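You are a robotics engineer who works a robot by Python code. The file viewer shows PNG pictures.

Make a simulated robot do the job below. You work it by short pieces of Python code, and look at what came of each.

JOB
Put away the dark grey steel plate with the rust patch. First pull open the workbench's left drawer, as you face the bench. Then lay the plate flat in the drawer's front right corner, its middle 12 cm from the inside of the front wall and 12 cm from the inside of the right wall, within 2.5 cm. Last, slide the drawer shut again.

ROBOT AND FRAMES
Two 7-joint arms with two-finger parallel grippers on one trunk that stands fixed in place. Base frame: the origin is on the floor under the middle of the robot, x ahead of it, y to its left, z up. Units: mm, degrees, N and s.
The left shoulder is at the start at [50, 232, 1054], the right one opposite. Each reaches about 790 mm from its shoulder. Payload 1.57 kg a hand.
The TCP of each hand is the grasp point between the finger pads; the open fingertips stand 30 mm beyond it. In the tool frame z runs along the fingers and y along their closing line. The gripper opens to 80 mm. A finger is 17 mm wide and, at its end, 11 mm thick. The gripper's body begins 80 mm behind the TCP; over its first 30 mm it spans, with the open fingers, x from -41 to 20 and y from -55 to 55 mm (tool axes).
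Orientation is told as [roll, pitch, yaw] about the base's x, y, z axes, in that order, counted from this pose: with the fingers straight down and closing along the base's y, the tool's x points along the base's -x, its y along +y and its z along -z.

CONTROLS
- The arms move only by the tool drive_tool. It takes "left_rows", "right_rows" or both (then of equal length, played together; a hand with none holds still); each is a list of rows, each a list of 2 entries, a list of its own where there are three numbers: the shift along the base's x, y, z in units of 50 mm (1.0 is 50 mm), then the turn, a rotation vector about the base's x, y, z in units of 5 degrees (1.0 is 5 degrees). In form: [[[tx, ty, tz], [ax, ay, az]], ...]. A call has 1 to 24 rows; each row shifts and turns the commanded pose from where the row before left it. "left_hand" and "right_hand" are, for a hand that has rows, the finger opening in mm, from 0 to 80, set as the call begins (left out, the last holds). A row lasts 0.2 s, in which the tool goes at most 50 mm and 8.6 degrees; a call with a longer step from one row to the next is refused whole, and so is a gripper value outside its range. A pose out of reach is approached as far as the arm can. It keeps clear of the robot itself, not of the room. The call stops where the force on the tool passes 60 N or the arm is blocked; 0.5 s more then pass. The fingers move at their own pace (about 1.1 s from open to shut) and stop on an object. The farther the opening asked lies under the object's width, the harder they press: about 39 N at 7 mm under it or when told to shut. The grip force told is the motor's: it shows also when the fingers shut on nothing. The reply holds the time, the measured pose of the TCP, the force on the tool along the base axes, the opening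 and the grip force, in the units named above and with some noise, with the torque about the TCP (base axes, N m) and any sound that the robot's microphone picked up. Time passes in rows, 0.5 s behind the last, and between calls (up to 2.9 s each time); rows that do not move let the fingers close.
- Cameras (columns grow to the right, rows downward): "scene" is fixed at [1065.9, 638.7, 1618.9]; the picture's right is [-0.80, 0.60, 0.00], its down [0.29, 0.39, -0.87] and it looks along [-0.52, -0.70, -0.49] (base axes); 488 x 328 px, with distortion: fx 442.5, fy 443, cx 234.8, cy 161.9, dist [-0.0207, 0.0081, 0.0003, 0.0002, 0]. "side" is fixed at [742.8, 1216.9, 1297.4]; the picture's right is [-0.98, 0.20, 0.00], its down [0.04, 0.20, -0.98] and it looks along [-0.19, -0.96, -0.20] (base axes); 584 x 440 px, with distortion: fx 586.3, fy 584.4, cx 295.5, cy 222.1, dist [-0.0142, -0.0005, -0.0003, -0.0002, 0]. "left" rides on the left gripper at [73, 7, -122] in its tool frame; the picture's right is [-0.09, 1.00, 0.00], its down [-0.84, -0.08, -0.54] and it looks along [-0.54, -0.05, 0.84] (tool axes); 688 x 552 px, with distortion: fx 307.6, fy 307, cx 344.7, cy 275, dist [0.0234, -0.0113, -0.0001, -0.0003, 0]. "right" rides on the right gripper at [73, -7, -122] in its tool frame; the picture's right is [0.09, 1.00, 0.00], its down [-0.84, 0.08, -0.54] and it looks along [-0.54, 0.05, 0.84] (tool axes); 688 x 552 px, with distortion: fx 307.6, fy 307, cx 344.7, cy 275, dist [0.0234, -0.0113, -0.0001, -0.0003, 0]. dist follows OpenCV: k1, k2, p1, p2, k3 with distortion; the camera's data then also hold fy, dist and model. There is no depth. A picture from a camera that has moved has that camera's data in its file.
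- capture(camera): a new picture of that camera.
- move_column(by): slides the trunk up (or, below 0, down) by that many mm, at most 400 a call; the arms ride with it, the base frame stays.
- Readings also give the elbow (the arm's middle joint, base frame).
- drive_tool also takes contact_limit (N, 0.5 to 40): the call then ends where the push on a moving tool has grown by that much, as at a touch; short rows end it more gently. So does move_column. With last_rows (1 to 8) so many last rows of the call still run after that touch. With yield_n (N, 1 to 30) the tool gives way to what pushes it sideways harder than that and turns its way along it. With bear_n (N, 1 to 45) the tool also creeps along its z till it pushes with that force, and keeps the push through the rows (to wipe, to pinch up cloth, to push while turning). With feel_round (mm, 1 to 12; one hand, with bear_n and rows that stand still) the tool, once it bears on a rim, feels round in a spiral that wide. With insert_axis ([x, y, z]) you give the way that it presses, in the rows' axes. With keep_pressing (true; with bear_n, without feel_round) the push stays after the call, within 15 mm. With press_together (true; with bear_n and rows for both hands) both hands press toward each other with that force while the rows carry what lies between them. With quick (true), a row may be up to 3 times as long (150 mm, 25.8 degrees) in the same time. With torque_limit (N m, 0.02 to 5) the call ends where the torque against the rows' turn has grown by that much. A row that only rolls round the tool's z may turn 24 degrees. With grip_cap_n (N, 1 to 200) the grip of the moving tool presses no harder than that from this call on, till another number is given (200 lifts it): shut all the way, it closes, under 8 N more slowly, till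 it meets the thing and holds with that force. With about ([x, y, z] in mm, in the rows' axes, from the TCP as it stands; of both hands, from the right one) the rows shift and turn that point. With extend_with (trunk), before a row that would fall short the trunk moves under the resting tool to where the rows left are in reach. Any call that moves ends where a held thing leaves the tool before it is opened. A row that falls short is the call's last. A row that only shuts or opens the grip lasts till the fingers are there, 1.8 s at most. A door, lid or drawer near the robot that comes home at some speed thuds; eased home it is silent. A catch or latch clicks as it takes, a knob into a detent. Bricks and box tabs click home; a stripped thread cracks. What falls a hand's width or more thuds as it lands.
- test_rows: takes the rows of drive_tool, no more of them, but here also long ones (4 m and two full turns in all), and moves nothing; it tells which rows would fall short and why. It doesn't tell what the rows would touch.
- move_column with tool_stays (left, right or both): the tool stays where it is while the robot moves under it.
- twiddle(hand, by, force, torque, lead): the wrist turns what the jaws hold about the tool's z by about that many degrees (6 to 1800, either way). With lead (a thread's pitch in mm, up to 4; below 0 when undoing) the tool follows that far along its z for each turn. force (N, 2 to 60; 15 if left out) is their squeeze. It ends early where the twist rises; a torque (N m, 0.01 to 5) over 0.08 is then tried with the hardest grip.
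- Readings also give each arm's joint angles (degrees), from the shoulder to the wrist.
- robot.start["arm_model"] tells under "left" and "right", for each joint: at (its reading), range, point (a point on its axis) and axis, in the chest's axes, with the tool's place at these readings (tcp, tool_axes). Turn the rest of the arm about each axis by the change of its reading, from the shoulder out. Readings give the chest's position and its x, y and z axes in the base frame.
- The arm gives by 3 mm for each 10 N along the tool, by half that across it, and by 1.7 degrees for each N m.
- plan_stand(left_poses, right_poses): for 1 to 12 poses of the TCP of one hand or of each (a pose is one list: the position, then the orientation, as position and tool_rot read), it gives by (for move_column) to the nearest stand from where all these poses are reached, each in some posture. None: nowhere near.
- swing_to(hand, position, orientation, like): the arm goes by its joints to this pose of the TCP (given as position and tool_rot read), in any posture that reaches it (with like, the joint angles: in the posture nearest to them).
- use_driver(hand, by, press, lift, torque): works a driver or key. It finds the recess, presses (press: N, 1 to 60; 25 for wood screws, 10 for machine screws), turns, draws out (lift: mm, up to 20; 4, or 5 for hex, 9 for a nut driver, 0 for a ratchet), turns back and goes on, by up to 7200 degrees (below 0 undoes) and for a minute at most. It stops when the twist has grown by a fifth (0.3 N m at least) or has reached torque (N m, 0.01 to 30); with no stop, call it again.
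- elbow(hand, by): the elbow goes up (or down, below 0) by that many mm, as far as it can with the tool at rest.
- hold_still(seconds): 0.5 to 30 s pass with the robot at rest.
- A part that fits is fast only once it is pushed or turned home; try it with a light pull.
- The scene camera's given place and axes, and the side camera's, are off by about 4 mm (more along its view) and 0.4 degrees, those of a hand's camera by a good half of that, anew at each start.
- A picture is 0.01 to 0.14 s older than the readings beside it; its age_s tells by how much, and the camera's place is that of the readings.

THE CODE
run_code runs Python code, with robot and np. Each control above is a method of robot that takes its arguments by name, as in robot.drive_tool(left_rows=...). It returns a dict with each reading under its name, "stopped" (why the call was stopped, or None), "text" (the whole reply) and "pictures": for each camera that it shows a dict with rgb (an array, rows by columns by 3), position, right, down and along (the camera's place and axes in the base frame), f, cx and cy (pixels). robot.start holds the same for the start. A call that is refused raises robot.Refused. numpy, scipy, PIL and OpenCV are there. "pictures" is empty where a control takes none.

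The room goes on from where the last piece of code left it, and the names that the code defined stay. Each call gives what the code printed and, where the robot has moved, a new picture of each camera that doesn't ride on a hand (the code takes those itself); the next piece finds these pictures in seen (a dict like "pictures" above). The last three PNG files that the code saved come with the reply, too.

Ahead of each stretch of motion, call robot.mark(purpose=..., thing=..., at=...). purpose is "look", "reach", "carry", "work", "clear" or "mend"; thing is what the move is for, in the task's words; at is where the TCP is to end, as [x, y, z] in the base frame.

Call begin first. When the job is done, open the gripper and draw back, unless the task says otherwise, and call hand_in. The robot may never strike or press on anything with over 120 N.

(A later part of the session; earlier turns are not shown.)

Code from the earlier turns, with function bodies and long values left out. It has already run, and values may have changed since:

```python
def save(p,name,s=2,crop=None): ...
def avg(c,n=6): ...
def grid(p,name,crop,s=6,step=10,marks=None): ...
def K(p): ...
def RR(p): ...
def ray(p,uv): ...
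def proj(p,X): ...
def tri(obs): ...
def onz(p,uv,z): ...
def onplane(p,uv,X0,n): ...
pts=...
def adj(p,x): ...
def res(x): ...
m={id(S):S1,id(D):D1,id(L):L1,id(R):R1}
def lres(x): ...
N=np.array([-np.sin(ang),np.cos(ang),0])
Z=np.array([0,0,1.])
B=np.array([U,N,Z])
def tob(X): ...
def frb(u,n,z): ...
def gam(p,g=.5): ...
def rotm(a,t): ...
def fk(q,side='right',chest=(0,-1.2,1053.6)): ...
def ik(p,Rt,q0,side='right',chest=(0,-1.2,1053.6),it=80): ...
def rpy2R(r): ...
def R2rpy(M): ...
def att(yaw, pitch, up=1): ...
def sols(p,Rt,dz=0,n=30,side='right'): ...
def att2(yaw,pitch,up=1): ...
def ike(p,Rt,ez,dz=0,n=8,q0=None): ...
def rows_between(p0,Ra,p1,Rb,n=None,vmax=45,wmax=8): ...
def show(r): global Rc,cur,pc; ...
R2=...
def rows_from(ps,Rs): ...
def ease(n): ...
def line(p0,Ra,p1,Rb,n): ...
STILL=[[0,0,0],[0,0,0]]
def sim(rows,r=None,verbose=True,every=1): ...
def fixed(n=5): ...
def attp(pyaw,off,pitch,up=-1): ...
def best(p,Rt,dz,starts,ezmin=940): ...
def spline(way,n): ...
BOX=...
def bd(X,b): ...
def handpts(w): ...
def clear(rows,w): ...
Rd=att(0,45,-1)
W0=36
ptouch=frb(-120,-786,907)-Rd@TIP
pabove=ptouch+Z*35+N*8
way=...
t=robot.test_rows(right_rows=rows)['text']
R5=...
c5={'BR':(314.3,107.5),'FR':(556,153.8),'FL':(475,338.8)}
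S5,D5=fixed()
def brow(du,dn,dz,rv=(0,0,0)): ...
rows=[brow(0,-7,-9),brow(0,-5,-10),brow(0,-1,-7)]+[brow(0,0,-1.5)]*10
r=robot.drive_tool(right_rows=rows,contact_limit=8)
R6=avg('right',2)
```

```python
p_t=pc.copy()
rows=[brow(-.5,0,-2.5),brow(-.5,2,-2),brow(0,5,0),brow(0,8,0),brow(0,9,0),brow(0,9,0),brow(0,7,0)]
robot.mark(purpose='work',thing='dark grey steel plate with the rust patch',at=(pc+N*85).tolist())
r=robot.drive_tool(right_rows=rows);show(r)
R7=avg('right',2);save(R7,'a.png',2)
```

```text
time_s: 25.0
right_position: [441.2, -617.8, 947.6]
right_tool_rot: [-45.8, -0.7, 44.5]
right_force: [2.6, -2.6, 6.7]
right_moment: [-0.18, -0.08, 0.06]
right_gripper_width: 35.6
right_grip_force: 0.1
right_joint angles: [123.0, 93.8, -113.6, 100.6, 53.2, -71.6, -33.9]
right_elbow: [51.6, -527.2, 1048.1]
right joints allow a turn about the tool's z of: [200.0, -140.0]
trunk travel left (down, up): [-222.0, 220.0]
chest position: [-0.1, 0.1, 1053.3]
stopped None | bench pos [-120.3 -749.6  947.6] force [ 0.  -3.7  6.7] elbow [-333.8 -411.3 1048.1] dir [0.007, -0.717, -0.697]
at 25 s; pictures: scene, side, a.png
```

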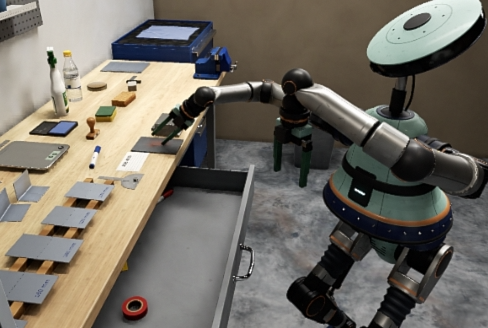

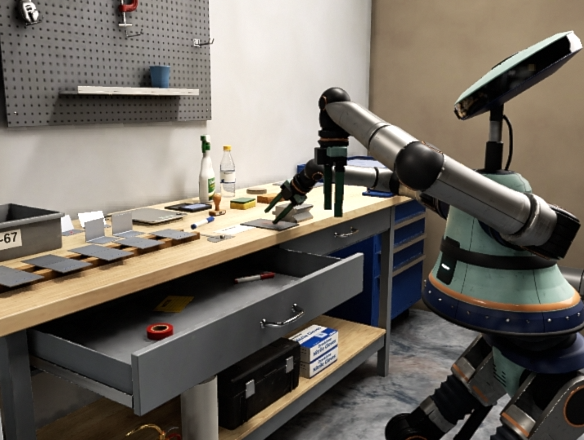

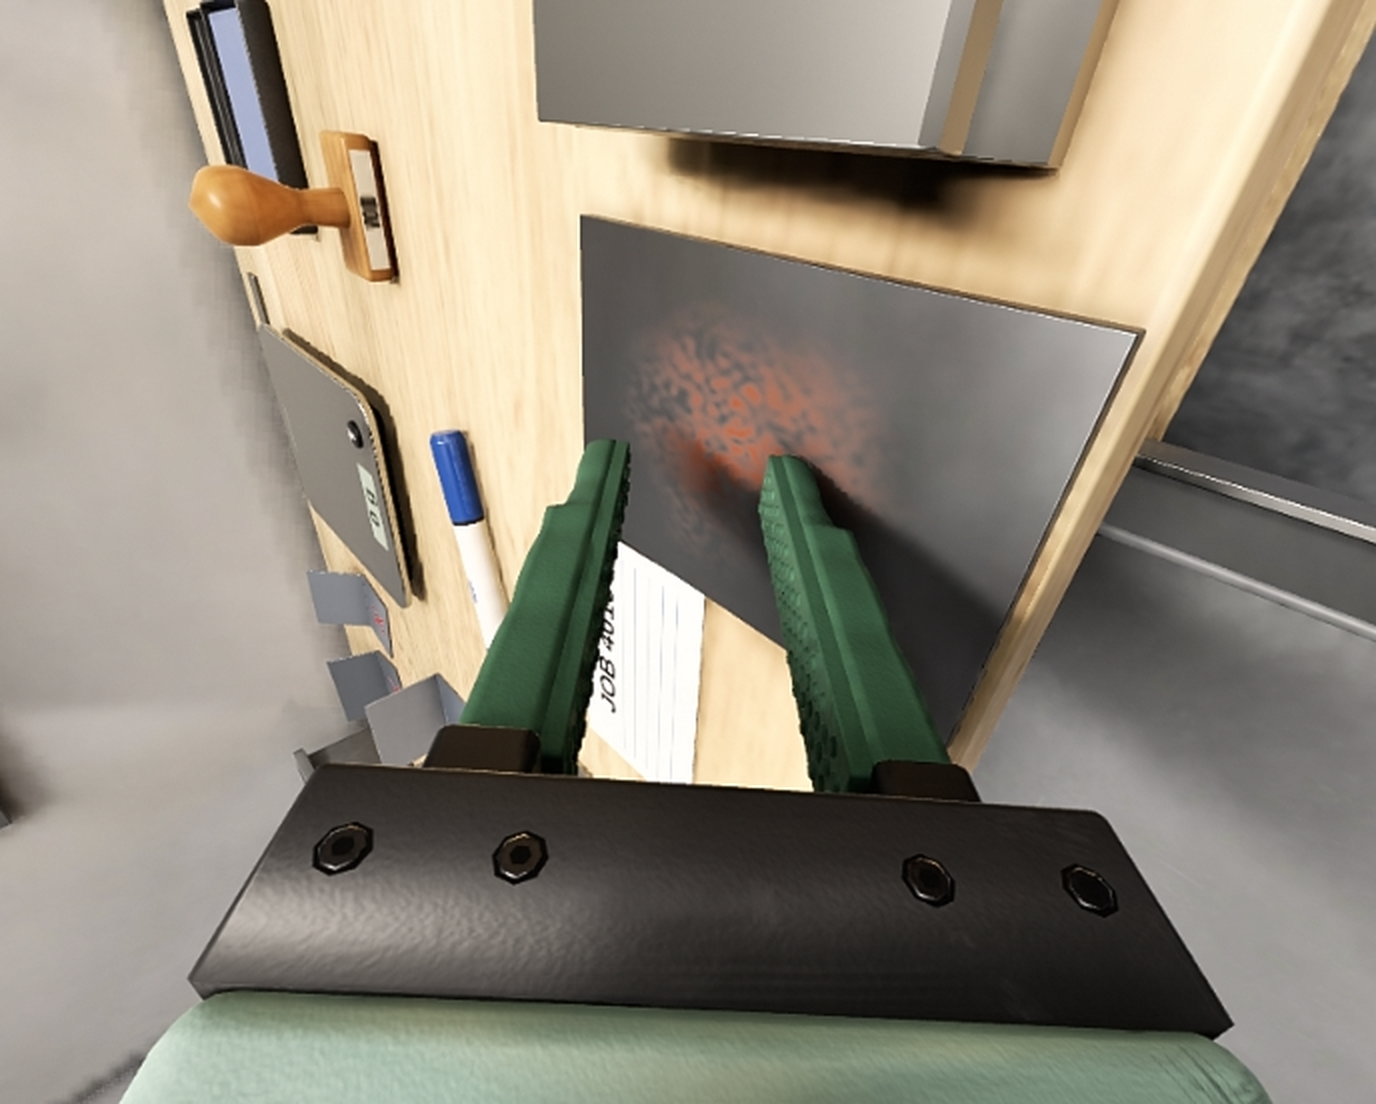

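```python
print(tob(onz(R7,(290.3,107),907)),tob(onz(R7,(569,166),907)))
rows=[brow(0,d,-.1) for d in (4,7,9,9,9,6.5,3.5)]
r=robot.drive_tool(right_rows=rows);show(r)
R8=avg('right',2);save(R8,'a.png',2)
```

```text
[-174.1 -844.6  907. ] [-174.4 -689.4  907. ]
time_s: 26.8
right_position: [407.8, -583.4, 947.3]
right_tool_rot: [-46.0, -0.5, 44.4]
right_force: [3.4, -4.3, 8.4]
right_moment: [-0.2, -0.09, 0.02]
right_gripper_width: 35.1
right_grip_force: 0.0
right_joint angles: [122.6, 100.0, -110.6, 113.1, 50.6, -78.1, -30.4]
right_elbow: [25.3, -526.7, 1031.2]
right joints allow a turn about the tool's z of: [210.0, -140.0]
trunk travel left (down, up): [-222.0, 220.0]
chest position: [0.0, 0.1, 1053.2]
stopped None | bench pos [-119.9 -701.6  947.3] force [-0.6 -5.4  8.4] elbow [-352.2 -392.5 1031.2] dir [0.003, -0.719, -0.695]
at 27 s; pictures: scene, side, a.png
```

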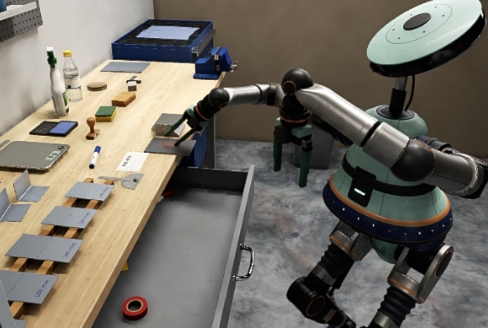

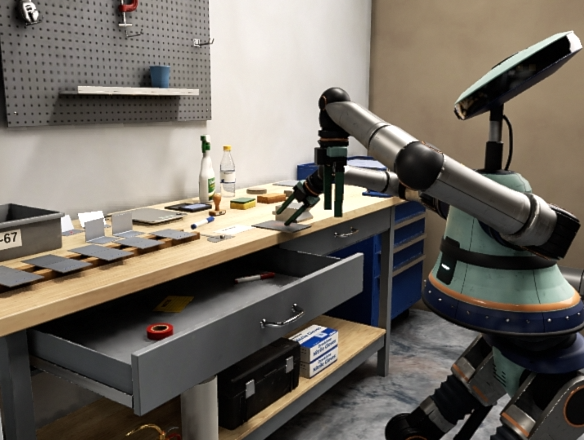

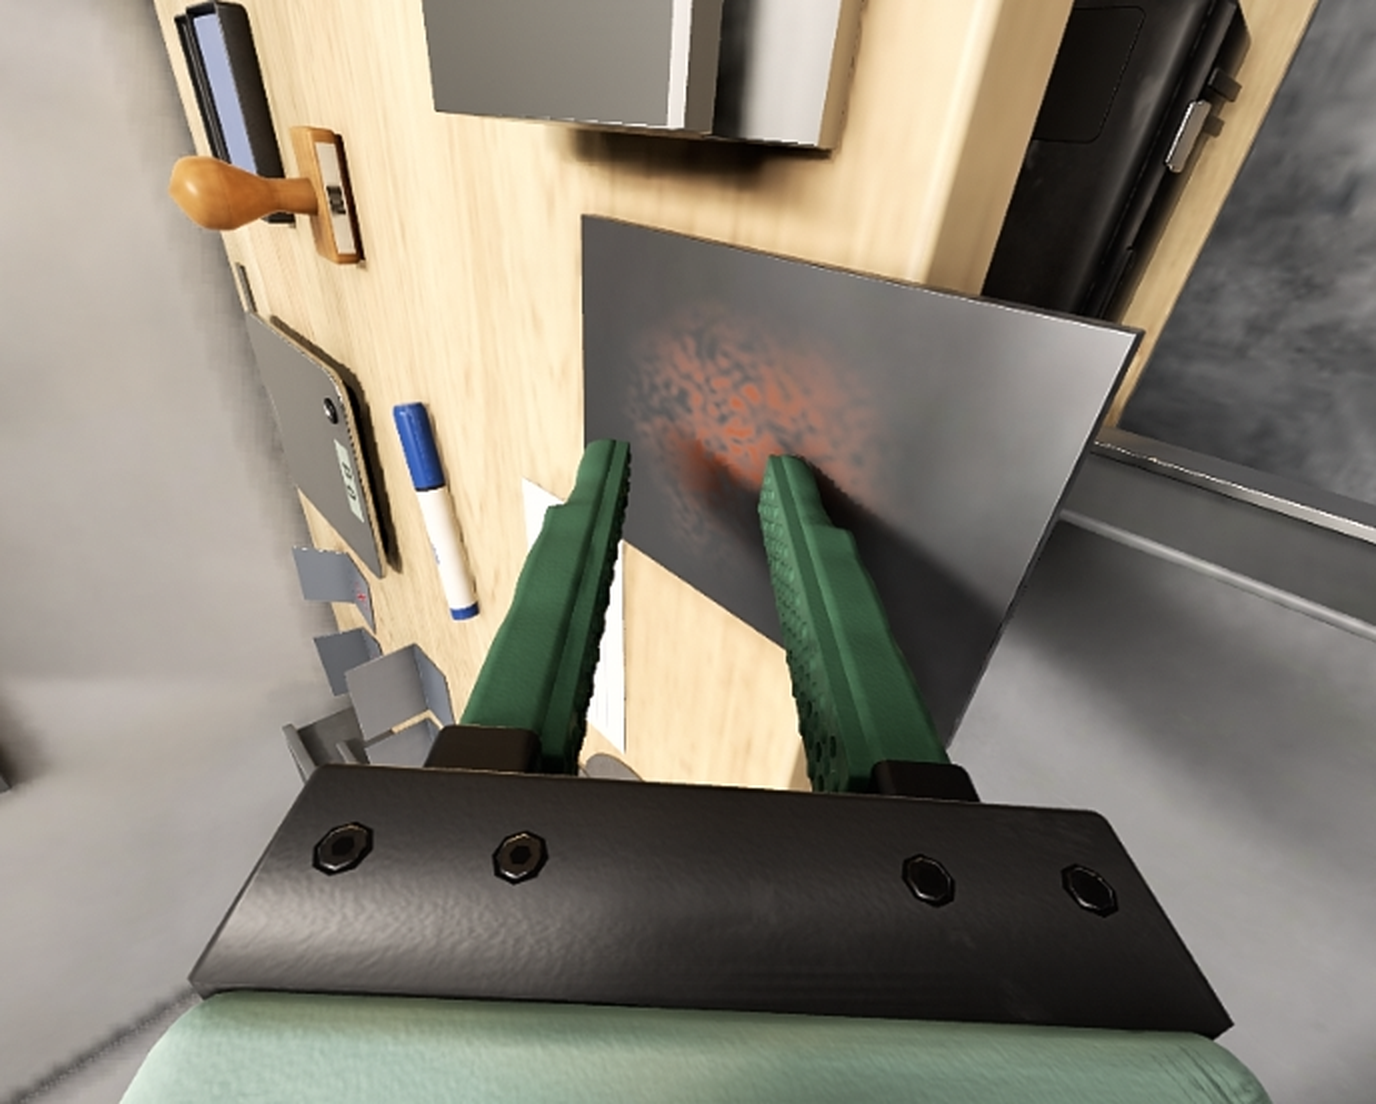

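```python
print(tob(onz(R8,(291,107),907)),tob(onz(R8,(568,167),907)),tob(onz(R8,(472,374),907)),'edge',tob(onz(R8,(462,138),900)))
pcmd=frb(-120,-699.5,941);Rp=att(0,6,-1)
ppin=frb(-120,-648,906)
way=[(pcmd,Rd),(frb(-120,-695,958),att(0,43,-1)),(frb(-120,-650,960),att(0,28,-1)),(frb(-120,-603,941),att(0,14,-1)),(frb(-120,-602,908),Rp)]
rows,ps_,Rs_=spline(way,11)
print([tob(p+R_@[0,29,30]).round() for p,R_ in zip(ps_,Rs_)]);print([tob(p+R_@[0,18,30]).round() for p,R_ in zip(ps_,Rs_)][-5:])
sim(rows,every=2);clear(rows,36);print(robot.test_rows(right_rows=rows)['text'])
rowsA=rows
way2=[(ppin,Rp),(frb(-118,-640,945),att(2,6,-1)),(frb(-20,-615,965),att(30,12,-1)),(frb(70,-580,950),att(65,25,-1)),(frb(100,-561,910),att(90,36,-1)),(frb(100,-561,850),att(90,38,-1))]
rows2,_,_=spline(way2,18)
allr=rowsA+rows_between(way[-1][0],Rp,ppin,Rp,1)+rows2+rows_between(*way2[-1],frb(50,-561,795),att(90,38,-1),3)
o=sim(allr,verbose=False)
for a in o[11::2]: print(a[0],a[1].round(),a[2].round(),a[3].round())
clear(allr,36)
```

```text
[-172.8 -797.1  907. ] [-172.7 -641.7  907. ] [ -68.1 -641.5  907. ] edge [-174.  -684.5  900. ]
max step 20.7 5.0
[array([-120., -700.,  899.]), array([-120., -699.,  912.]), array([-120., -695.,  917.]), array([-120., -687.,  918.]), array([-120., -676.,  919.]), array([-120., -664.,  920.]), array([-120., -649.,  919.]), array([-120., -632.,  914.]), array([-120., -625.,  907.]), array([-120., -626.,  897.]), array([-120., -628.,  885.]), array([-120., -629.,  876.])]
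[array([-120., -636.,  924.]), array([-120., -628.,  917.]), array([-120., -628.,  908.]), array([-120., -629.,  896.]), array([-120., -630.,  887.])]
0 True [ 123.  100. -109.  114.   50.  -80.  -31.] el [-351. -392. 1029.] wr [-121. -546. 1102.] tcp [-120. -699.  959.]
2 True [ 123.  104. -109.  121.   44.  -79.  -27.] el [-360. -378. 1019.] wr [-121. -517. 1092.] tcp [-120. -684.  964.]
4 True [ 121.  111. -112.  133.   29.  -78.  -20.] el [-376. -352. 1003.] wr [-121. -468. 1063.] tcp [-120. -654.  965.]
6 True [ 117.  117. -119.  144.   10.  -77.  -11.] el [-389. -321.  990.] wr [-121. -416. 1021.] tcp [-120. -615.  956.]
8 False [ 107.  115. -127.  144.  -13.  -76.    5.] el [-393. -321. 1009.] wr [-121. -401.  971.] tcp [-120. -604.  936.]
10 True [ 106.  113. -137.  141.  -27.  -79.   14.] el [-388. -332. 1011.] wr [-121. -395.  932.] tcp [-120. -604.  913.]
{'top': (6, 0, 'hand'), 'front': (30, 10, 'hand'), 'side': (34, 10, 'hand'), 'floor': (116, 10, 'hand'), 'vblock': (66, 0, 'hand'), 'sheets': (257, 0, 'hand')} ik ok False end q [ 106.  113. -137.  141.  -27.  -79.   14.] elbow [-388. -332. 1011.]
right hand would fall short: row 8 (row 8: joint 4 at its end (1 is at the shoulder); short by 14.0 mm and 4.0 degrees; another posture of the arm reaches the last pose; with extend_with the robot looks for a place from which the rows are in reach)
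max step 31.6 9.3
True [ 108.  109. -135.  132.  -23.  -73.   15.] [-379. -350. 1014.] [-121. -441.  930.]
True [ 108.  114. -126.  137.  -16.  -70.    6.] [-389. -329. 1009.] [-126. -433.  968.]
True [ 107.  116. -120.  140.  -11.  -61.    1.] [-394. -320. 1010.] [-130. -427.  986.]
True [ 105.  114. -114.  139.    1.  -47.   -7.] [-390. -330. 1019.] [-125. -435. 1007.]
True [  99.  110. -105.  136.   17.  -32.  -19.] [-385. -343. 1035.] [-122. -453. 1021.]
True [ 83. 105. -88. 130.  49. -20. -47.] [-371. -366. 1061.] [-111. -482. 1035.]
True [  73.  100.  -77.  121.  102.  -23. -102.] [-353. -390. 1066.] [ -99. -519. 1045.]
True [  76.   92.  -78.  111.  122.  -37. -129.] [-328. -417. 1055.] [ -79. -557. 1045.]
True [  74.   89.  -80.  109.  122.  -39. -133.] [-318. -426. 1050.] [ -70. -564. 1022.]
True [  70.   88.  -83.  107.  123.  -33. -138.] [-312. -430. 1045.] [ -68. -564.  982.]
True [  66.   91.  -87.  106.  135.  -30. -154.] [-325. -419. 1048.] [-101. -564.  946.]
{'top': (6, 0, 'hand'), 'front': (30, 10, 'hand'), 'side': (27, 32, 'hand'), 'floor': (9, 32, 'hand'), 'vblock': (66, 0, 'hand'), 'sheets': (183, 29, 'hand')} ik ok False end q [  64.   92.  -90.  105.  142.  -29. -163.] elbow [-329. -416. 1049.]
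at 27 s; pictures: scene, side
```

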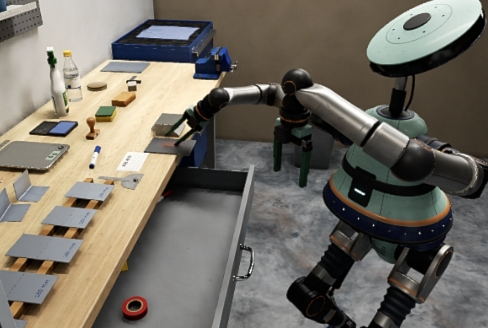

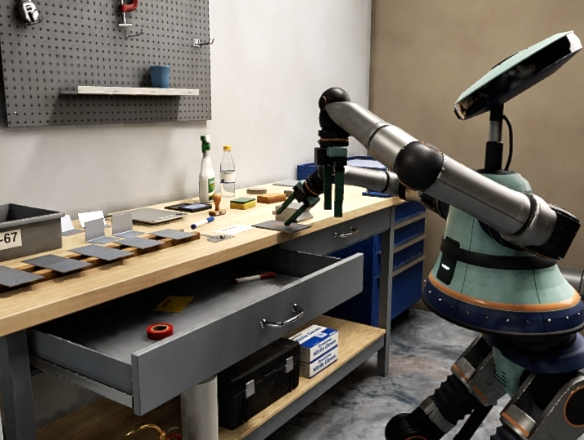

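```python
way=[(pcmd,Rd),(frb(-120,-695,960),att(0,44,-1)),(frb(-120,-650,962),att(0,41,-1)),(frb(-120,-617,950),att(0,38,-1)),(frb(-120,-615,921),att(0,33,-1)),(frb(-120,-624,912),att(0,19,-1)),(frb(-120,-634,906),Rp)]
rows,ps_,Rs_=spline(way,13)
for p,R_ in zip(ps_,Rs_): print(tob(p+R_@[0,29,30])[1:].round(),tob(p+R_@[0,18,30])[1:].round(),tob(p+R_@[0,-18,30])[1:].round())
clear(rows,36);t=robot.test_rows(right_rows=rows)['text'];print(t)
if 'every row' in t:
    robot.mark(purpose='reach',thing='dark grey steel plate with the rust patch',at=ppin.tolist())
    r=robot.drive_tool(right_rows=rows);show(r)
    R9=avg('right',2);save(R9,'a.png',2)
```

```text
max step 28.5 5.1
[-700.  899.] [-708.  907.] [-733.  933.]
[-699.  912.] [-707.  920.] [-732.  946.]
[-693.  919.] [-701.  927.] [-725.  953.]
[-673.  920.] [-680.  928.] [-705.  955.]
[-648.  920.] [-655.  928.] [-678.  956.]
[-623.  910.] [-630.  919.] [-652.  947.]
[-624.  882.] [-630.  891.] [-650.  921.]
[-629.  877.] [-634.  887.] [-651.  918.]
[-636.  875.] [-641.  886.] [-655.  919.]
[-643.  875.] [-647.  885.] [-658.  919.]
[-649.  874.] [-652.  885.] [-661.  920.]
[-654.  874.] [-656.  885.] [-663.  920.]
[-658.  874.] [-660.  885.] [-665.  920.]
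[-661.  874.] [-662.  885.] [-666.  921.]
{'top': (6, 0, 'hand'), 'front': (31, 12, 'arm'), 'side': (32, 12, 'hand'), 'floor': (114, 12, 'hand'), 'vblock': (66, 0, 'hand'), 'sheets': (257, 0, 'hand')} ik ok True end q [ 117.  114. -141.  135.  -24.  -73.   10.] elbow [-384. -332.  990.]
every row is in reach
time_s: 29.9
right_position: [359.8, -536.0, 907.3]
right_tool_rot: [-84.1, -0.6, 44.6]
right_force: [-0.4, 1.4, -0.1]
right_moment: [0.02, -0.03, 0.02]
right_gripper_width: 36.4
right_grip_force: 0.0
right_joint angles: [102.7, 108.3, -132.5, 135.3, -23.2, -76.7, 17.5]
right_elbow: [-22.8, -513.2, 1023.8]
right joints allow a turn about the tool's z of: [170.0, -200.0]
trunk travel left (down, up): [-222.0, 220.0]
chest position: [0.0, 0.2, 1054.6]
stopped None | bench pos [-120.7 -634.2  907.3] force [ 0.7  1.3 -0.1] elbow [-376.9 -349.1 1023.8] dir [0.0, -0.995, -0.103]
at 30 s; pictures: scene, side, a.png
```

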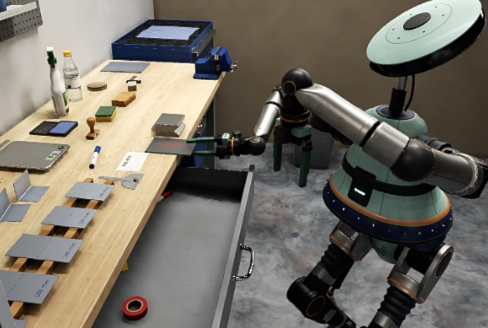

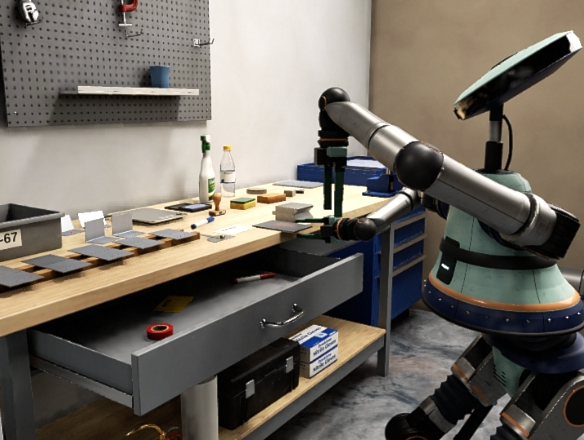

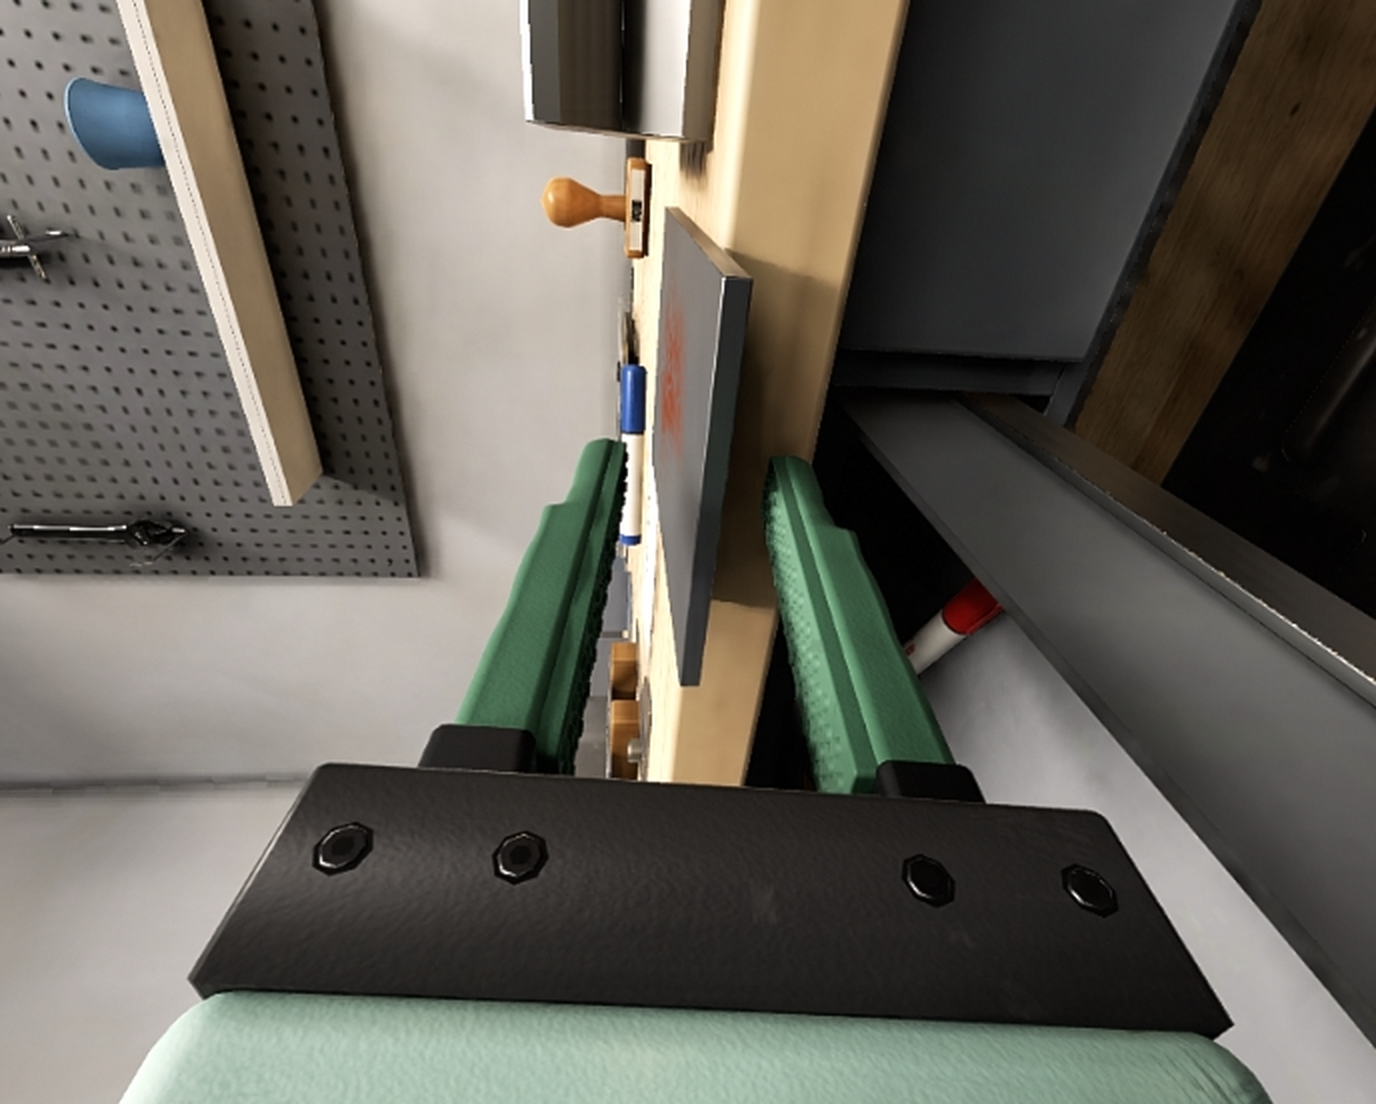

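```python
for k,a,b in [('BR',(333,103.6),(291,107)),('FR',(361.5,138.5),(568,167)),('FL',(340,342),(472,374))]:
    X,e=tri([(R9,a),(R8,b)]);print(k,tob(X),e)
print('FR bottom',tob(onplane(R9,(376.3,139.8),N*-642,N)),'FR top',tob(onplane(R9,(361.5,138.5),N*-642,N)),'FL',tob(onplane(R9,(340,342),N*-642,N)),tob(onplane(R9,(349.5,342.5),N*-642,N)))
# bench's lower edge from three hand views
for n0 in(-684,-687,-690): print(n0,tob(onplane(R9,(436,100),N*n0,N)),tob(onplane(R8,(515,75),N*n0,N)),tob(onplane(R2,(247,100),N*n0,N)))
S9,D9=fixed(3)
grid(gam(D9,.6),'c.png',(240,185,420,285),8,10)
```

```text
BR [-172.8 -803.7  902.2] [array([-0.1,  1. ]), array([-0. , -1.3])]
FR [-173.  -642.5  903. ] [array([-0.5,  2.7]), array([ 1., -3.])]
FL [ -63.6 -641.9  903.1] [array([ 0.5, -0.9]), array([0.1, 1.1])]
FR bottom [-174. -642.  897.] FR top [-174.1 -642.   903. ] FL [ -62.8 -642.   903.3] [ -62.3 -642.   897.6]
-684 [-187.4 -684.   860.4] [-198.2 -684.   866.9] [ 201.9 -684.   860.1]
-687 [-187.2 -687.   859.3] [-198.4 -687.   859.2] [ 204.  -687.   859.6]
-690 [-187.1 -690.   858.1] [-198.7 -690.   851.4] [ 206. -690.  859.]
at 30 s; pictures: c.png
```

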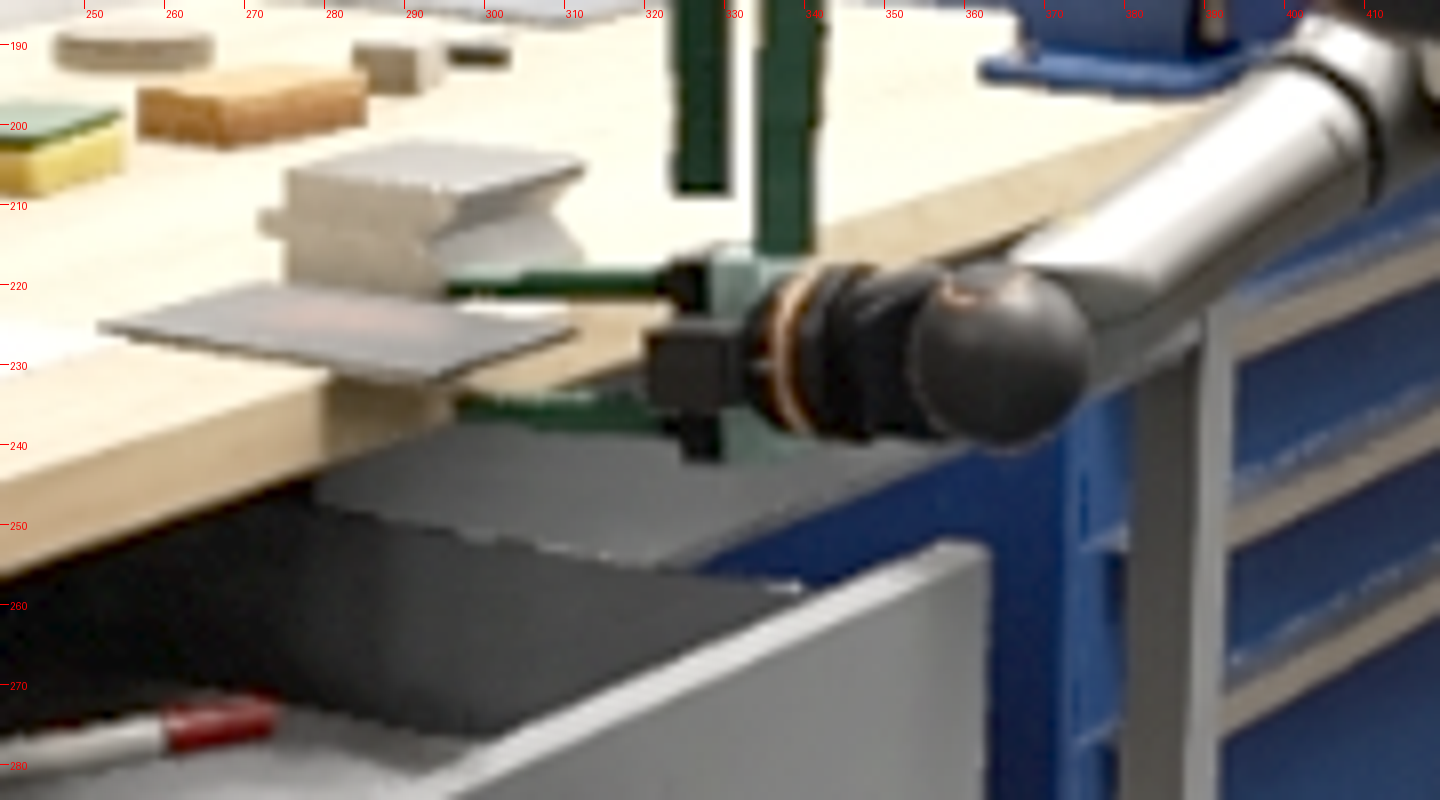

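```python
print('tips proj',proj(R9,[pc+Rc@[8.5,-18.2,30],pc+Rc@[8.5,18.2,30]]))
p9,Rc9=pc.copy(),Rc.copy()
Rp=att(0,2,-1);ppin=frb(-119,-650.5,904)
robot.mark(purpose='reach',thing='dark grey steel plate with the rust patch',at=ppin.tolist())
r=robot.drive_tool(right_rows=line(pc,Rc,ppin,Rp,3),right_hand=22);show(r)
if r['stopped'] is None and np.linalg.norm(r['right_force'])<3:
    r=robot.drive_tool(right_rows=[STILL,STILL],right_hand=0);show(r)
R10=avg('right',2);save(R10,'a.png',2)
```

```text
tips proj [[309.4 219.2]
 [377.7 225. ]]
time_s: 30.8
right_position: [372.6, -546.6, 904.1]
right_tool_rot: [-87.8, 0.1, 44.7]
right_force: [-0.8, 0.8, 0.4]
right_moment: [0.01, -0.01, -0.02]
right_gripper_width: 22.2
right_grip_force: 0.1
right_joint angles: [98.3, 103.4, -131.8, 130.4, -27.6, -78.4, 23.8]
right_elbow: [-0.7, -522.3, 1037.1]
right joints allow a turn about the tool's z of: [150.0, -200.0]
trunk travel left (down, up): [-222.0, 220.0]
chest position: [0.1, -0.0, 1054.6]
stopped None | bench pos [-119.1 -650.7  904.1] force [-0.   1.1  0.4] elbow [-367.6 -371.1 1037.1] dir [0.001, -0.999, -0.038]
time_s: 32.3
right_position: [372.4, -546.7, 904.2]
right_tool_rot: [-89.2, 0.1, 44.7]
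right_force: [-0.2, -0.3, 1.3]
right_mean force: [0.22, 0.28, 0.45]
right_moment: [-0.59, -0.55, 0.03]
right_gripper_width: 5.9
right_grip_force: 38.9
right_joint angles: [98.2, 102.8, -132.7, 129.8, -29.4, -79.4, 25.0]
right_elbow: [2.2, -522.7, 1037.1]
right joints allow a turn about the tool's z of: [150.0, -200.0]
trunk travel left (down, up): [-222.0, 220.0]
chest position: [-0.1, 0.2, 1054.6]
stopped None | bench pos [-119.3 -650.6  904.2] force [-0.4 -0.1  1.3] elbow [-365.8 -373.4 1037.1] dir [0.001, -1.0, -0.014]
at 32 s; pictures: scene, side, a.png
```

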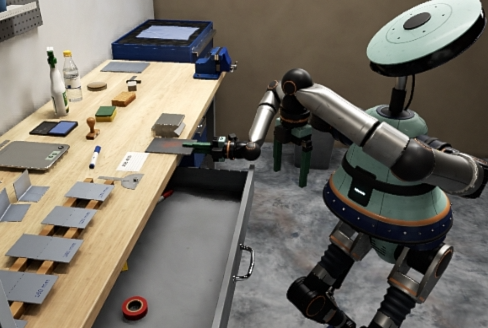

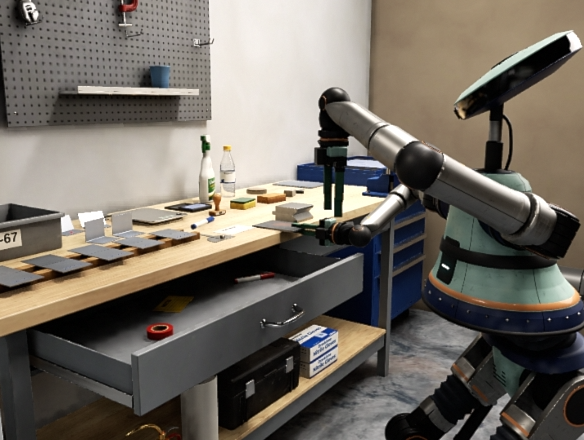

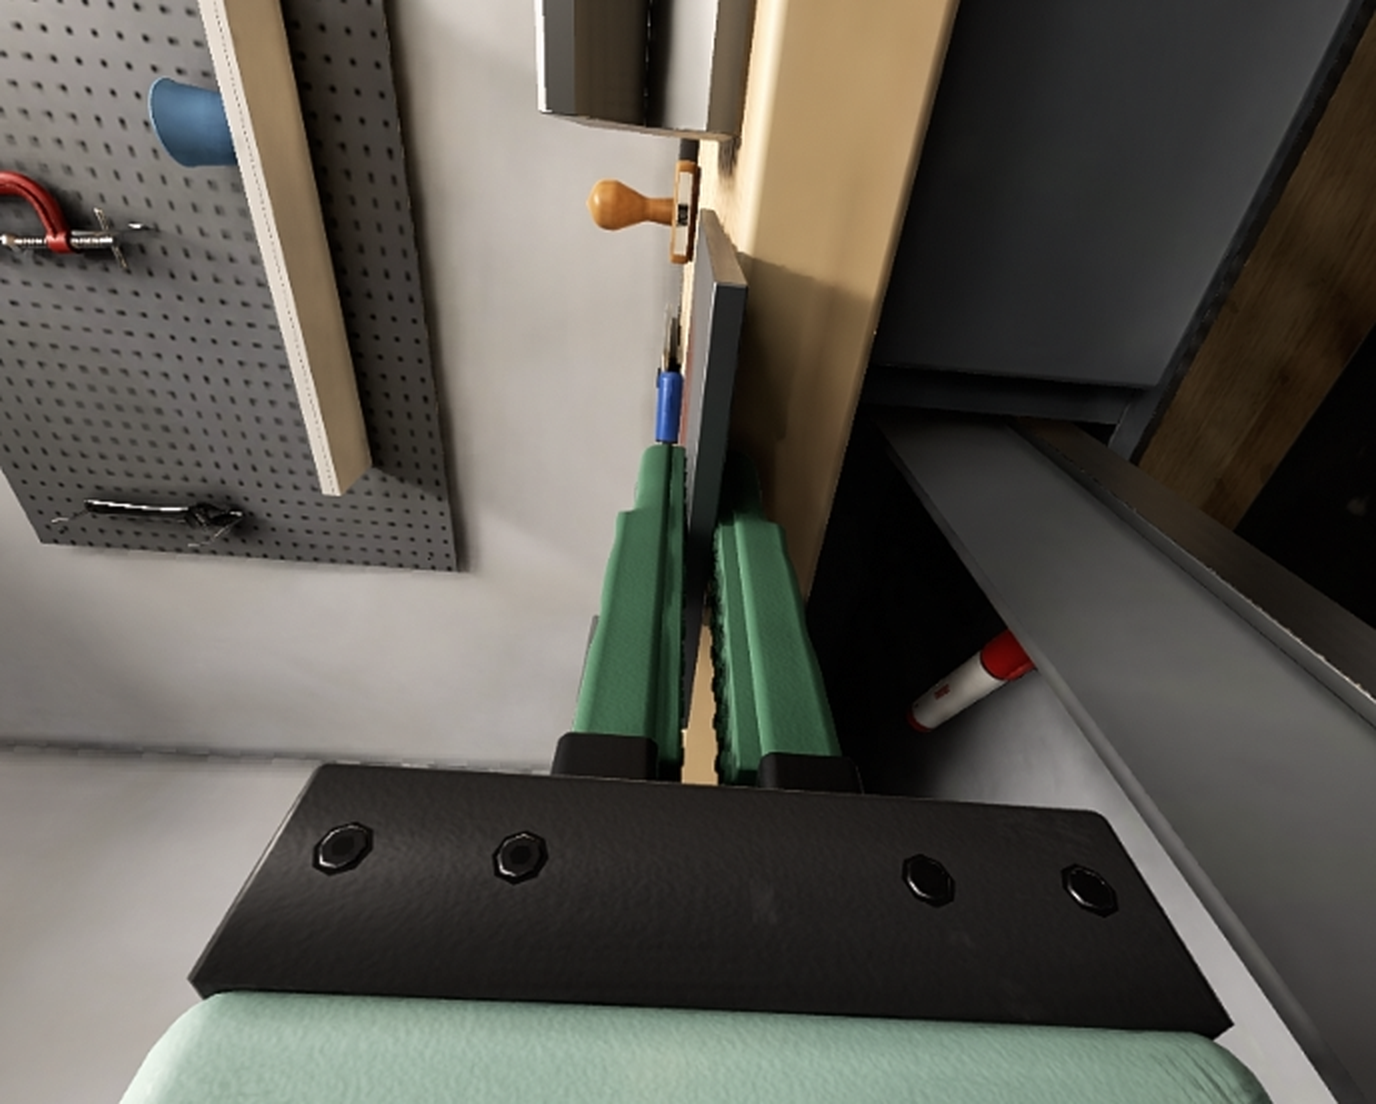

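```python
BOX['top']=([-1200,-1400,859],[900,-686,901]);BOX['prot']=([60,-870,900],[170,-745,913])
Rt=att(90,36,-1);FAR=np.array([0,3,151.4]);pset=frb(163,-561,750)-Rt@FAR
robot.mark(purpose='carry',thing='dark grey steel plate with the rust patch',at=pset.tolist())
plift=frb(-113,-648,936)
r=robot.drive_tool(right_rows=[brow(0,0,5),brow(1,.5,9),brow(2,1,10),brow(3,1,8)]);show(r)
R11=avg('right',2);save(R11,'a.png',1.5)
_hp=handpts
PL=np.array([[x,3,z,0] for x in(-55,0,55) for z in np.linspace(-8.6,151.4,9)])
def clearp(rows,w):
    global handpts
    handpts=lambda w:np.vstack([_hp(w),PL]);clear(rows,w);handpts=_hp
way2=[(plift,Rp),(frb(-45,-618,962),att(25,9,-1)),(frb(22,-585,962),att(55,18,-1)),(frb(45,-564,925),att(80,30,-1)),(pset+Z*22,Rt)]
rows2,ps_,Rs_=spline(way2,20);sim(rows2,every=3);clearp(rows2,6)
print([round(bd((p+PL[:,:3]@R_.T)@B.T,BOX['top']).min()) for p,R_ in zip(ps_,Rs_)])
print(robot.test_rows(right_rows=rows2)['text'])
```

```text
time_s: 33.7
right_position: [374.8, -540.8, 934.0]
right_tool_rot: [-86.8, -0.1, 44.8]
right_force: [0.2, 0.9, -7.8]
right_moment: [0.4, 0.4, 0.01]
right_gripper_width: 5.9
right_grip_force: 39.2
right_joint angles: [95.5, 105.5, -121.6, 134.5, -20.7, -77.4, 17.1]
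right_elbow: [-12.2, -521.8, 1038.8]
right joints allow a turn about the tool's z of: [170.0, -200.0]
trunk travel left (down, up): [-222.0, 220.0]
chest position: [0.1, -0.8, 1053.8]
stopped None | bench pos [-113.4 -648.1  934. ] force [ 0.8  0.5 -7.8] elbow [-375.4 -362.6 1038.8] dir [0.003, -0.998, -0.056]
max step 19.6 6.4
0 True [  96.  107. -121.  135.  -20.  -75.   16.] el [-377. -359. 1037.] wr [-116. -436.  951.] tcp [-108. -645.  937.]
3 True [  95.  111. -114.  139.  -14.  -61.    9.] el [-388. -339. 1037.] wr [-124. -429.  977.] tcp [ -77. -632.  952.]
6 True [  93.  115. -106.  140.   -3.  -42.   -0.] el [-396. -324. 1043.] wr [-135. -433. 1001.] tcp [ -37. -614.  960.]
9 True [ 81. 113. -92. 135.  15. -22. -15.] el [-392. -331. 1068.] wr [-140. -455. 1019.] tcp [   7. -593.  960.]
12 True [ 38. 116. -56. 128.  38.   2. -31.] el [-363. -352. 1151.] wr [-141. -492. 1037.] tcp [  33. -576.  955.]
15 True [  8. 122. -37. 119.  31.  21. -25.] el [-312. -380. 1200.] wr [-133. -529. 1033.] tcp [  44. -565.  927.]
18 True [ -8. 120. -29. 111.  23.  28. -25.] el [-285. -412. 1188.] wr [-127. -556.  999.] tcp [  43. -561.  875.]
19 True [-12. 119. -27. 110.  21.  29. -26.] el [-281. -419. 1182.] wr [-126. -561.  989.] tcp [  42. -561.  862.]
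{'top': (0, 12, 'hand'), 'front': (49, 0, 'arm'), 'side': (53, 0, 'hand'), 'floor': (17, 19, 'hand'), 'vblock': (29, 0, 'hand'), 'sheets': (84, 10, 'hand'), 'prot': (7, 9, 'hand')} ik ok True end q [-12. 119. -27. 110.  21.  29. -26.] elbow [-281. -419. 1182.]
[27, 28, 30, 33, 35, 36, 35, 32, 28, 23, 19, 14, 7, 0, 15, 29, 42, 56, 65, 69, 70]
every row is in reach
at 34 s; pictures: scene, side, a.png
```

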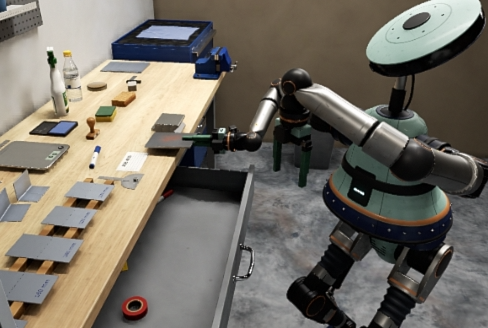

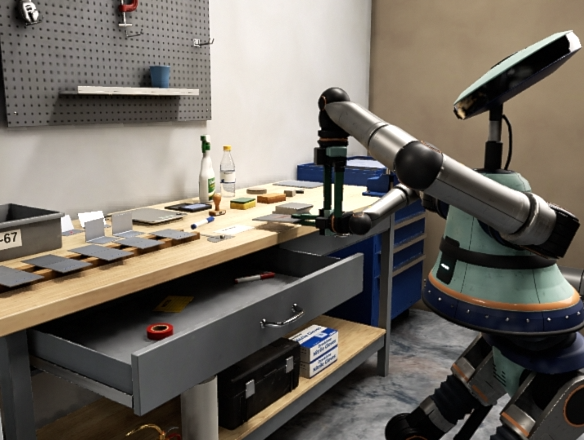

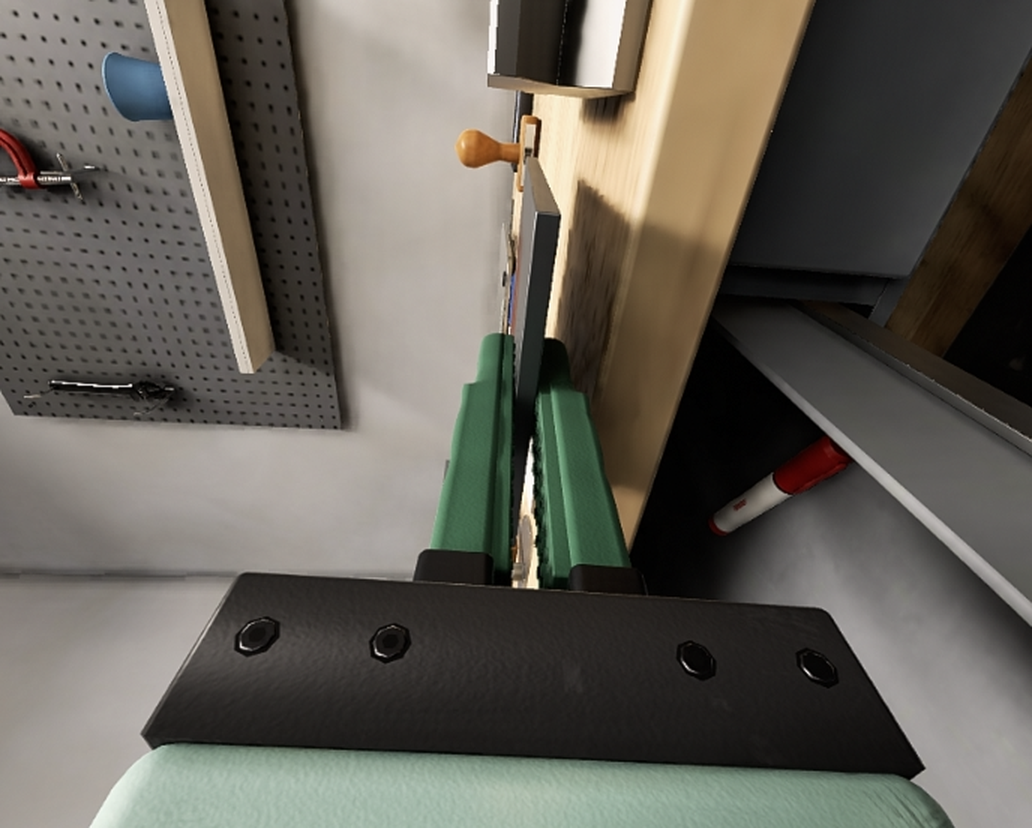

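```python
way2=[(plift,Rp),(frb(-35,-618,972),att(24,10,-1)),(frb(40,-580,985),att(52,19,-1)),(frb(55,-560,955),att(78,30,-1)),(pset+Z*22,Rt)]
rows2,ps_,Rs_=spline(way2,20);sim(rows2,every=2);clearp(rows2,6)
print([round(bd((p+PL[:,:3]@R_.T)@B.T,BOX['top']).min()) for p,R_ in zip(ps_,Rs_)])
Rl=att(90,48,-1);TIP70=np.array([0,46,30.])
plow=frb(-12,-561,752)-Rl@TIP70
allr=rows2+rows_between(pset+Z*22,Rt,plow,Rl,3)
print(robot.test_rows(right_rows=allr)['text']);clear(allr,70)
```

```text
max step 24.4 6.7
0 True [  96.  106. -120.  136.  -20.  -75.   15.] el [-376. -360. 1037.] wr [-114. -436.  953.] tcp [-106. -645.  938.]
2 True [  96.  109. -116.  138.  -15.  -67.   10.] el [-382. -350. 1037.] wr [-116. -431.  973.] tcp [ -84. -637.  950.]
4 True [  96.  111. -110.  140.   -6.  -57.    3.] el [-387. -341. 1037.] wr [-118. -429.  998.] tcp [ -54. -626.  964.]
6 True [  95.  111. -103.  140.    6.  -46.   -7.] el [-389. -339. 1042.] wr [-120. -432. 1020.] tcp [ -20. -611.  974.]
8 True [ 91. 109. -94. 139.  23. -36. -20.] el [-384. -348. 1051.] wr [-115. -442. 1040.] tcp [  18. -593.  981.]
10 True [ 81. 109. -82. 134.  50. -25. -45.] el [-381. -352. 1069.] wr [-117. -462. 1058.] tcp [  41. -578.  983.]
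12 True [ 70. 108. -71. 128.  93. -22. -88.] el [-376. -358. 1085.] wr [-123. -489. 1066.] tcp [  50. -566.  974.]
14 True [  74.  104.  -75.  122.  115.  -31. -116.] el [-368. -372. 1073.] wr [-122. -518. 1063.] tcp [  54. -560.  957.]
16 True [  75.  101.  -80.  116.  125.  -36. -132.] el [-359. -384. 1067.] wr [-122. -541. 1040.] tcp [  51. -560.  923.]
18 True [  74.   99.  -86.  111.  131.  -37. -146.] el [-351. -394. 1062.] wr [-125. -557. 1002.] tcp [  44. -561.  877.]
19 True [  73.   98.  -88.  110.  133.  -37. -150.] el [-348. -397. 1060.] wr [-126. -561.  989.] tcp [  42. -561.  862.]
{'top': (11, 12, 'hand'), 'front': (49, 0, 'arm'), 'side': (53, 0, 'hand'), 'floor': (17, 19, 'hand'), 'vblock': (30, 0, 'hand'), 'sheets': (79, 9, 'hand'), 'prot': (22, 8, 'hand')} ik ok True end q [  73.   98.  -88.  110.  133.  -37. -150.] elbow [-348. -397. 1060.]
[27, 29, 32, 35, 38, 41, 42, 41, 40, 39, 35, 30, 21, 17, 29, 42, 50, 60, 67, 70, 70]
every row is in reach
{'top': (12, 0, 'hand'), 'front': (49, 0, 'arm'), 'side': (8, 22, 'hand'), 'floor': (0, 22, 'hand'), 'vblock': (84, 0, 'hand'), 'sheets': (206, 9, 'hand'), 'prot': (137, 6, 'hand')} ik ok True end q [  69.   98.  -89.  108.  121.  -39. -144.] elbow [-348. -398. 1061.]
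at 34 s; pictures: scene, side
```

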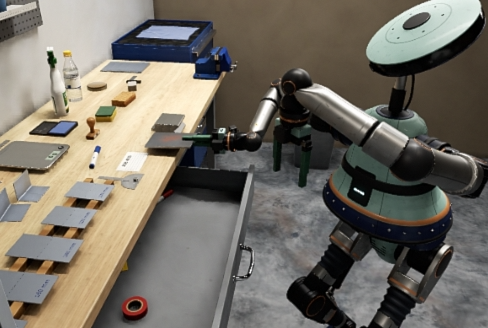

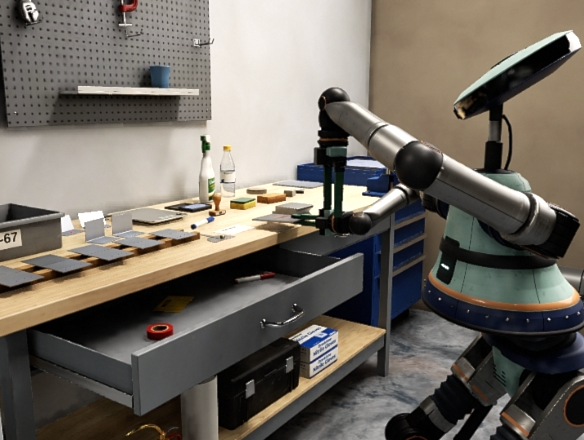

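```python
pset=frb(166,-561,750)-Rt@FAR
way2=[(plift,Rp),(frb(-33,-618,975),att(24,10,-1)),(frb(46,-575,995),att(52,19,-1)),(frb(60,-557,972),att(78,30,-1)),(pset+Z*24,Rt)]
rows2,ps_,Rs_=spline(way2,22);sim(rows2,every=4);clearp(rows2,6)
cl=[round(bd((p+PL[:,:3]@R_.T)@B.T,BOX['top']).min()) for p,R_ in zip(ps_,Rs_)];print(cl)
t=robot.test_rows(right_rows=rows2+rows_between(pset+Z*24,Rt,plow,Rl,2))['text'];print(t)
if 'every row' in t and min(cl)>22:
    robot.mark(purpose='carry',thing='dark grey steel plate with the rust patch',at=pset.tolist())
    r=robot.drive_tool(right_rows=rows2);show(r)
    R12=avg('right',3);save(R12,'a.png',2)
```

```text
max step 23.7 6.4
0 True [  96.  106. -120.  135.  -20.  -75.   16.] el [-376. -360. 1037.] wr [-114. -436.  952.] tcp [-107. -646.  938.]
4 True [  97.  110. -111.  140.   -7.  -60.    4.] el [-386. -344. 1037.] wr [-117. -429.  995.] tcp [ -59. -629.  963.]
8 True [ 93. 109. -96. 140.  19. -41. -17.] el [-384. -348. 1047.] wr [-112. -435. 1041.] tcp [  10. -597.  986.]
12 True [ 79. 107. -77. 132.  73. -26. -67.] el [-377. -358. 1071.] wr [-116. -472. 1074.] tcp [  52. -567.  991.]
16 True [  81.  102.  -78.  120.  117.  -38. -118.] el [-362. -381. 1064.] wr [-116. -526. 1076.] tcp [  59. -557.  964.]
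20 True [  78.   98.  -90.  111.  129.  -38. -144.] el [-350. -395. 1058.] wr [-121. -557. 1004.] tcp [  47. -560.  878.]
21 True [  78.   97.  -91.  110.  131.  -37. -148.] el [-348. -398. 1057.] wr [-123. -561.  991.] tcp [  45. -561.  864.]
{'top': (21, 0, 'hand'), 'front': (49, 0, 'arm'), 'side': (53, 0, 'hand'), 'floor': (19, 21, 'hand'), 'vblock': (29, 0, 'hand'), 'sheets': (81, 10, 'hand'), 'prot': (27, 5, 'hand')} ik ok True end q [  78.   97.  -91.  110.  131.  -37. -148.] elbow [-348. -398. 1057.]
[27, 29, 32, 35, 38, 41, 44, 45, 46, 47, 47, 44, 39, 31, 28, 34, 44, 52, 59, 66, 70, 71, 70]
every row is in reach
time_s: 38.8
right_position: [426.6, -368.8, 863.0]
right_tool_rot: [-53.5, 0.2, 134.6]
right_force: [0.1, 0.5, -7.9]
right_moment: [-0.3, 0.32, 0.02]
right_gripper_width: 5.9
right_grip_force: 38.9
right_joint angles: [73.7, 97.5, -88.2, 109.7, 133.1, -36.1, -150.4]
right_elbow: [31.2, -529.7, 1060.3]
right joints allow a turn about the tool's z of: [330.0, -20.0]
trunk travel left (down, up): [-222.0, 220.0]
chest position: [0.2, -0.5, 1053.3]
stopped None | bench pos [  44.3 -562.2  863. ] force [ 0.4  0.3 -7.9] elbow [-350.1 -398.8 1060.3] dir [0.804, -0.003, -0.595]
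at 39 s; pictures: scene, side, a.png
```

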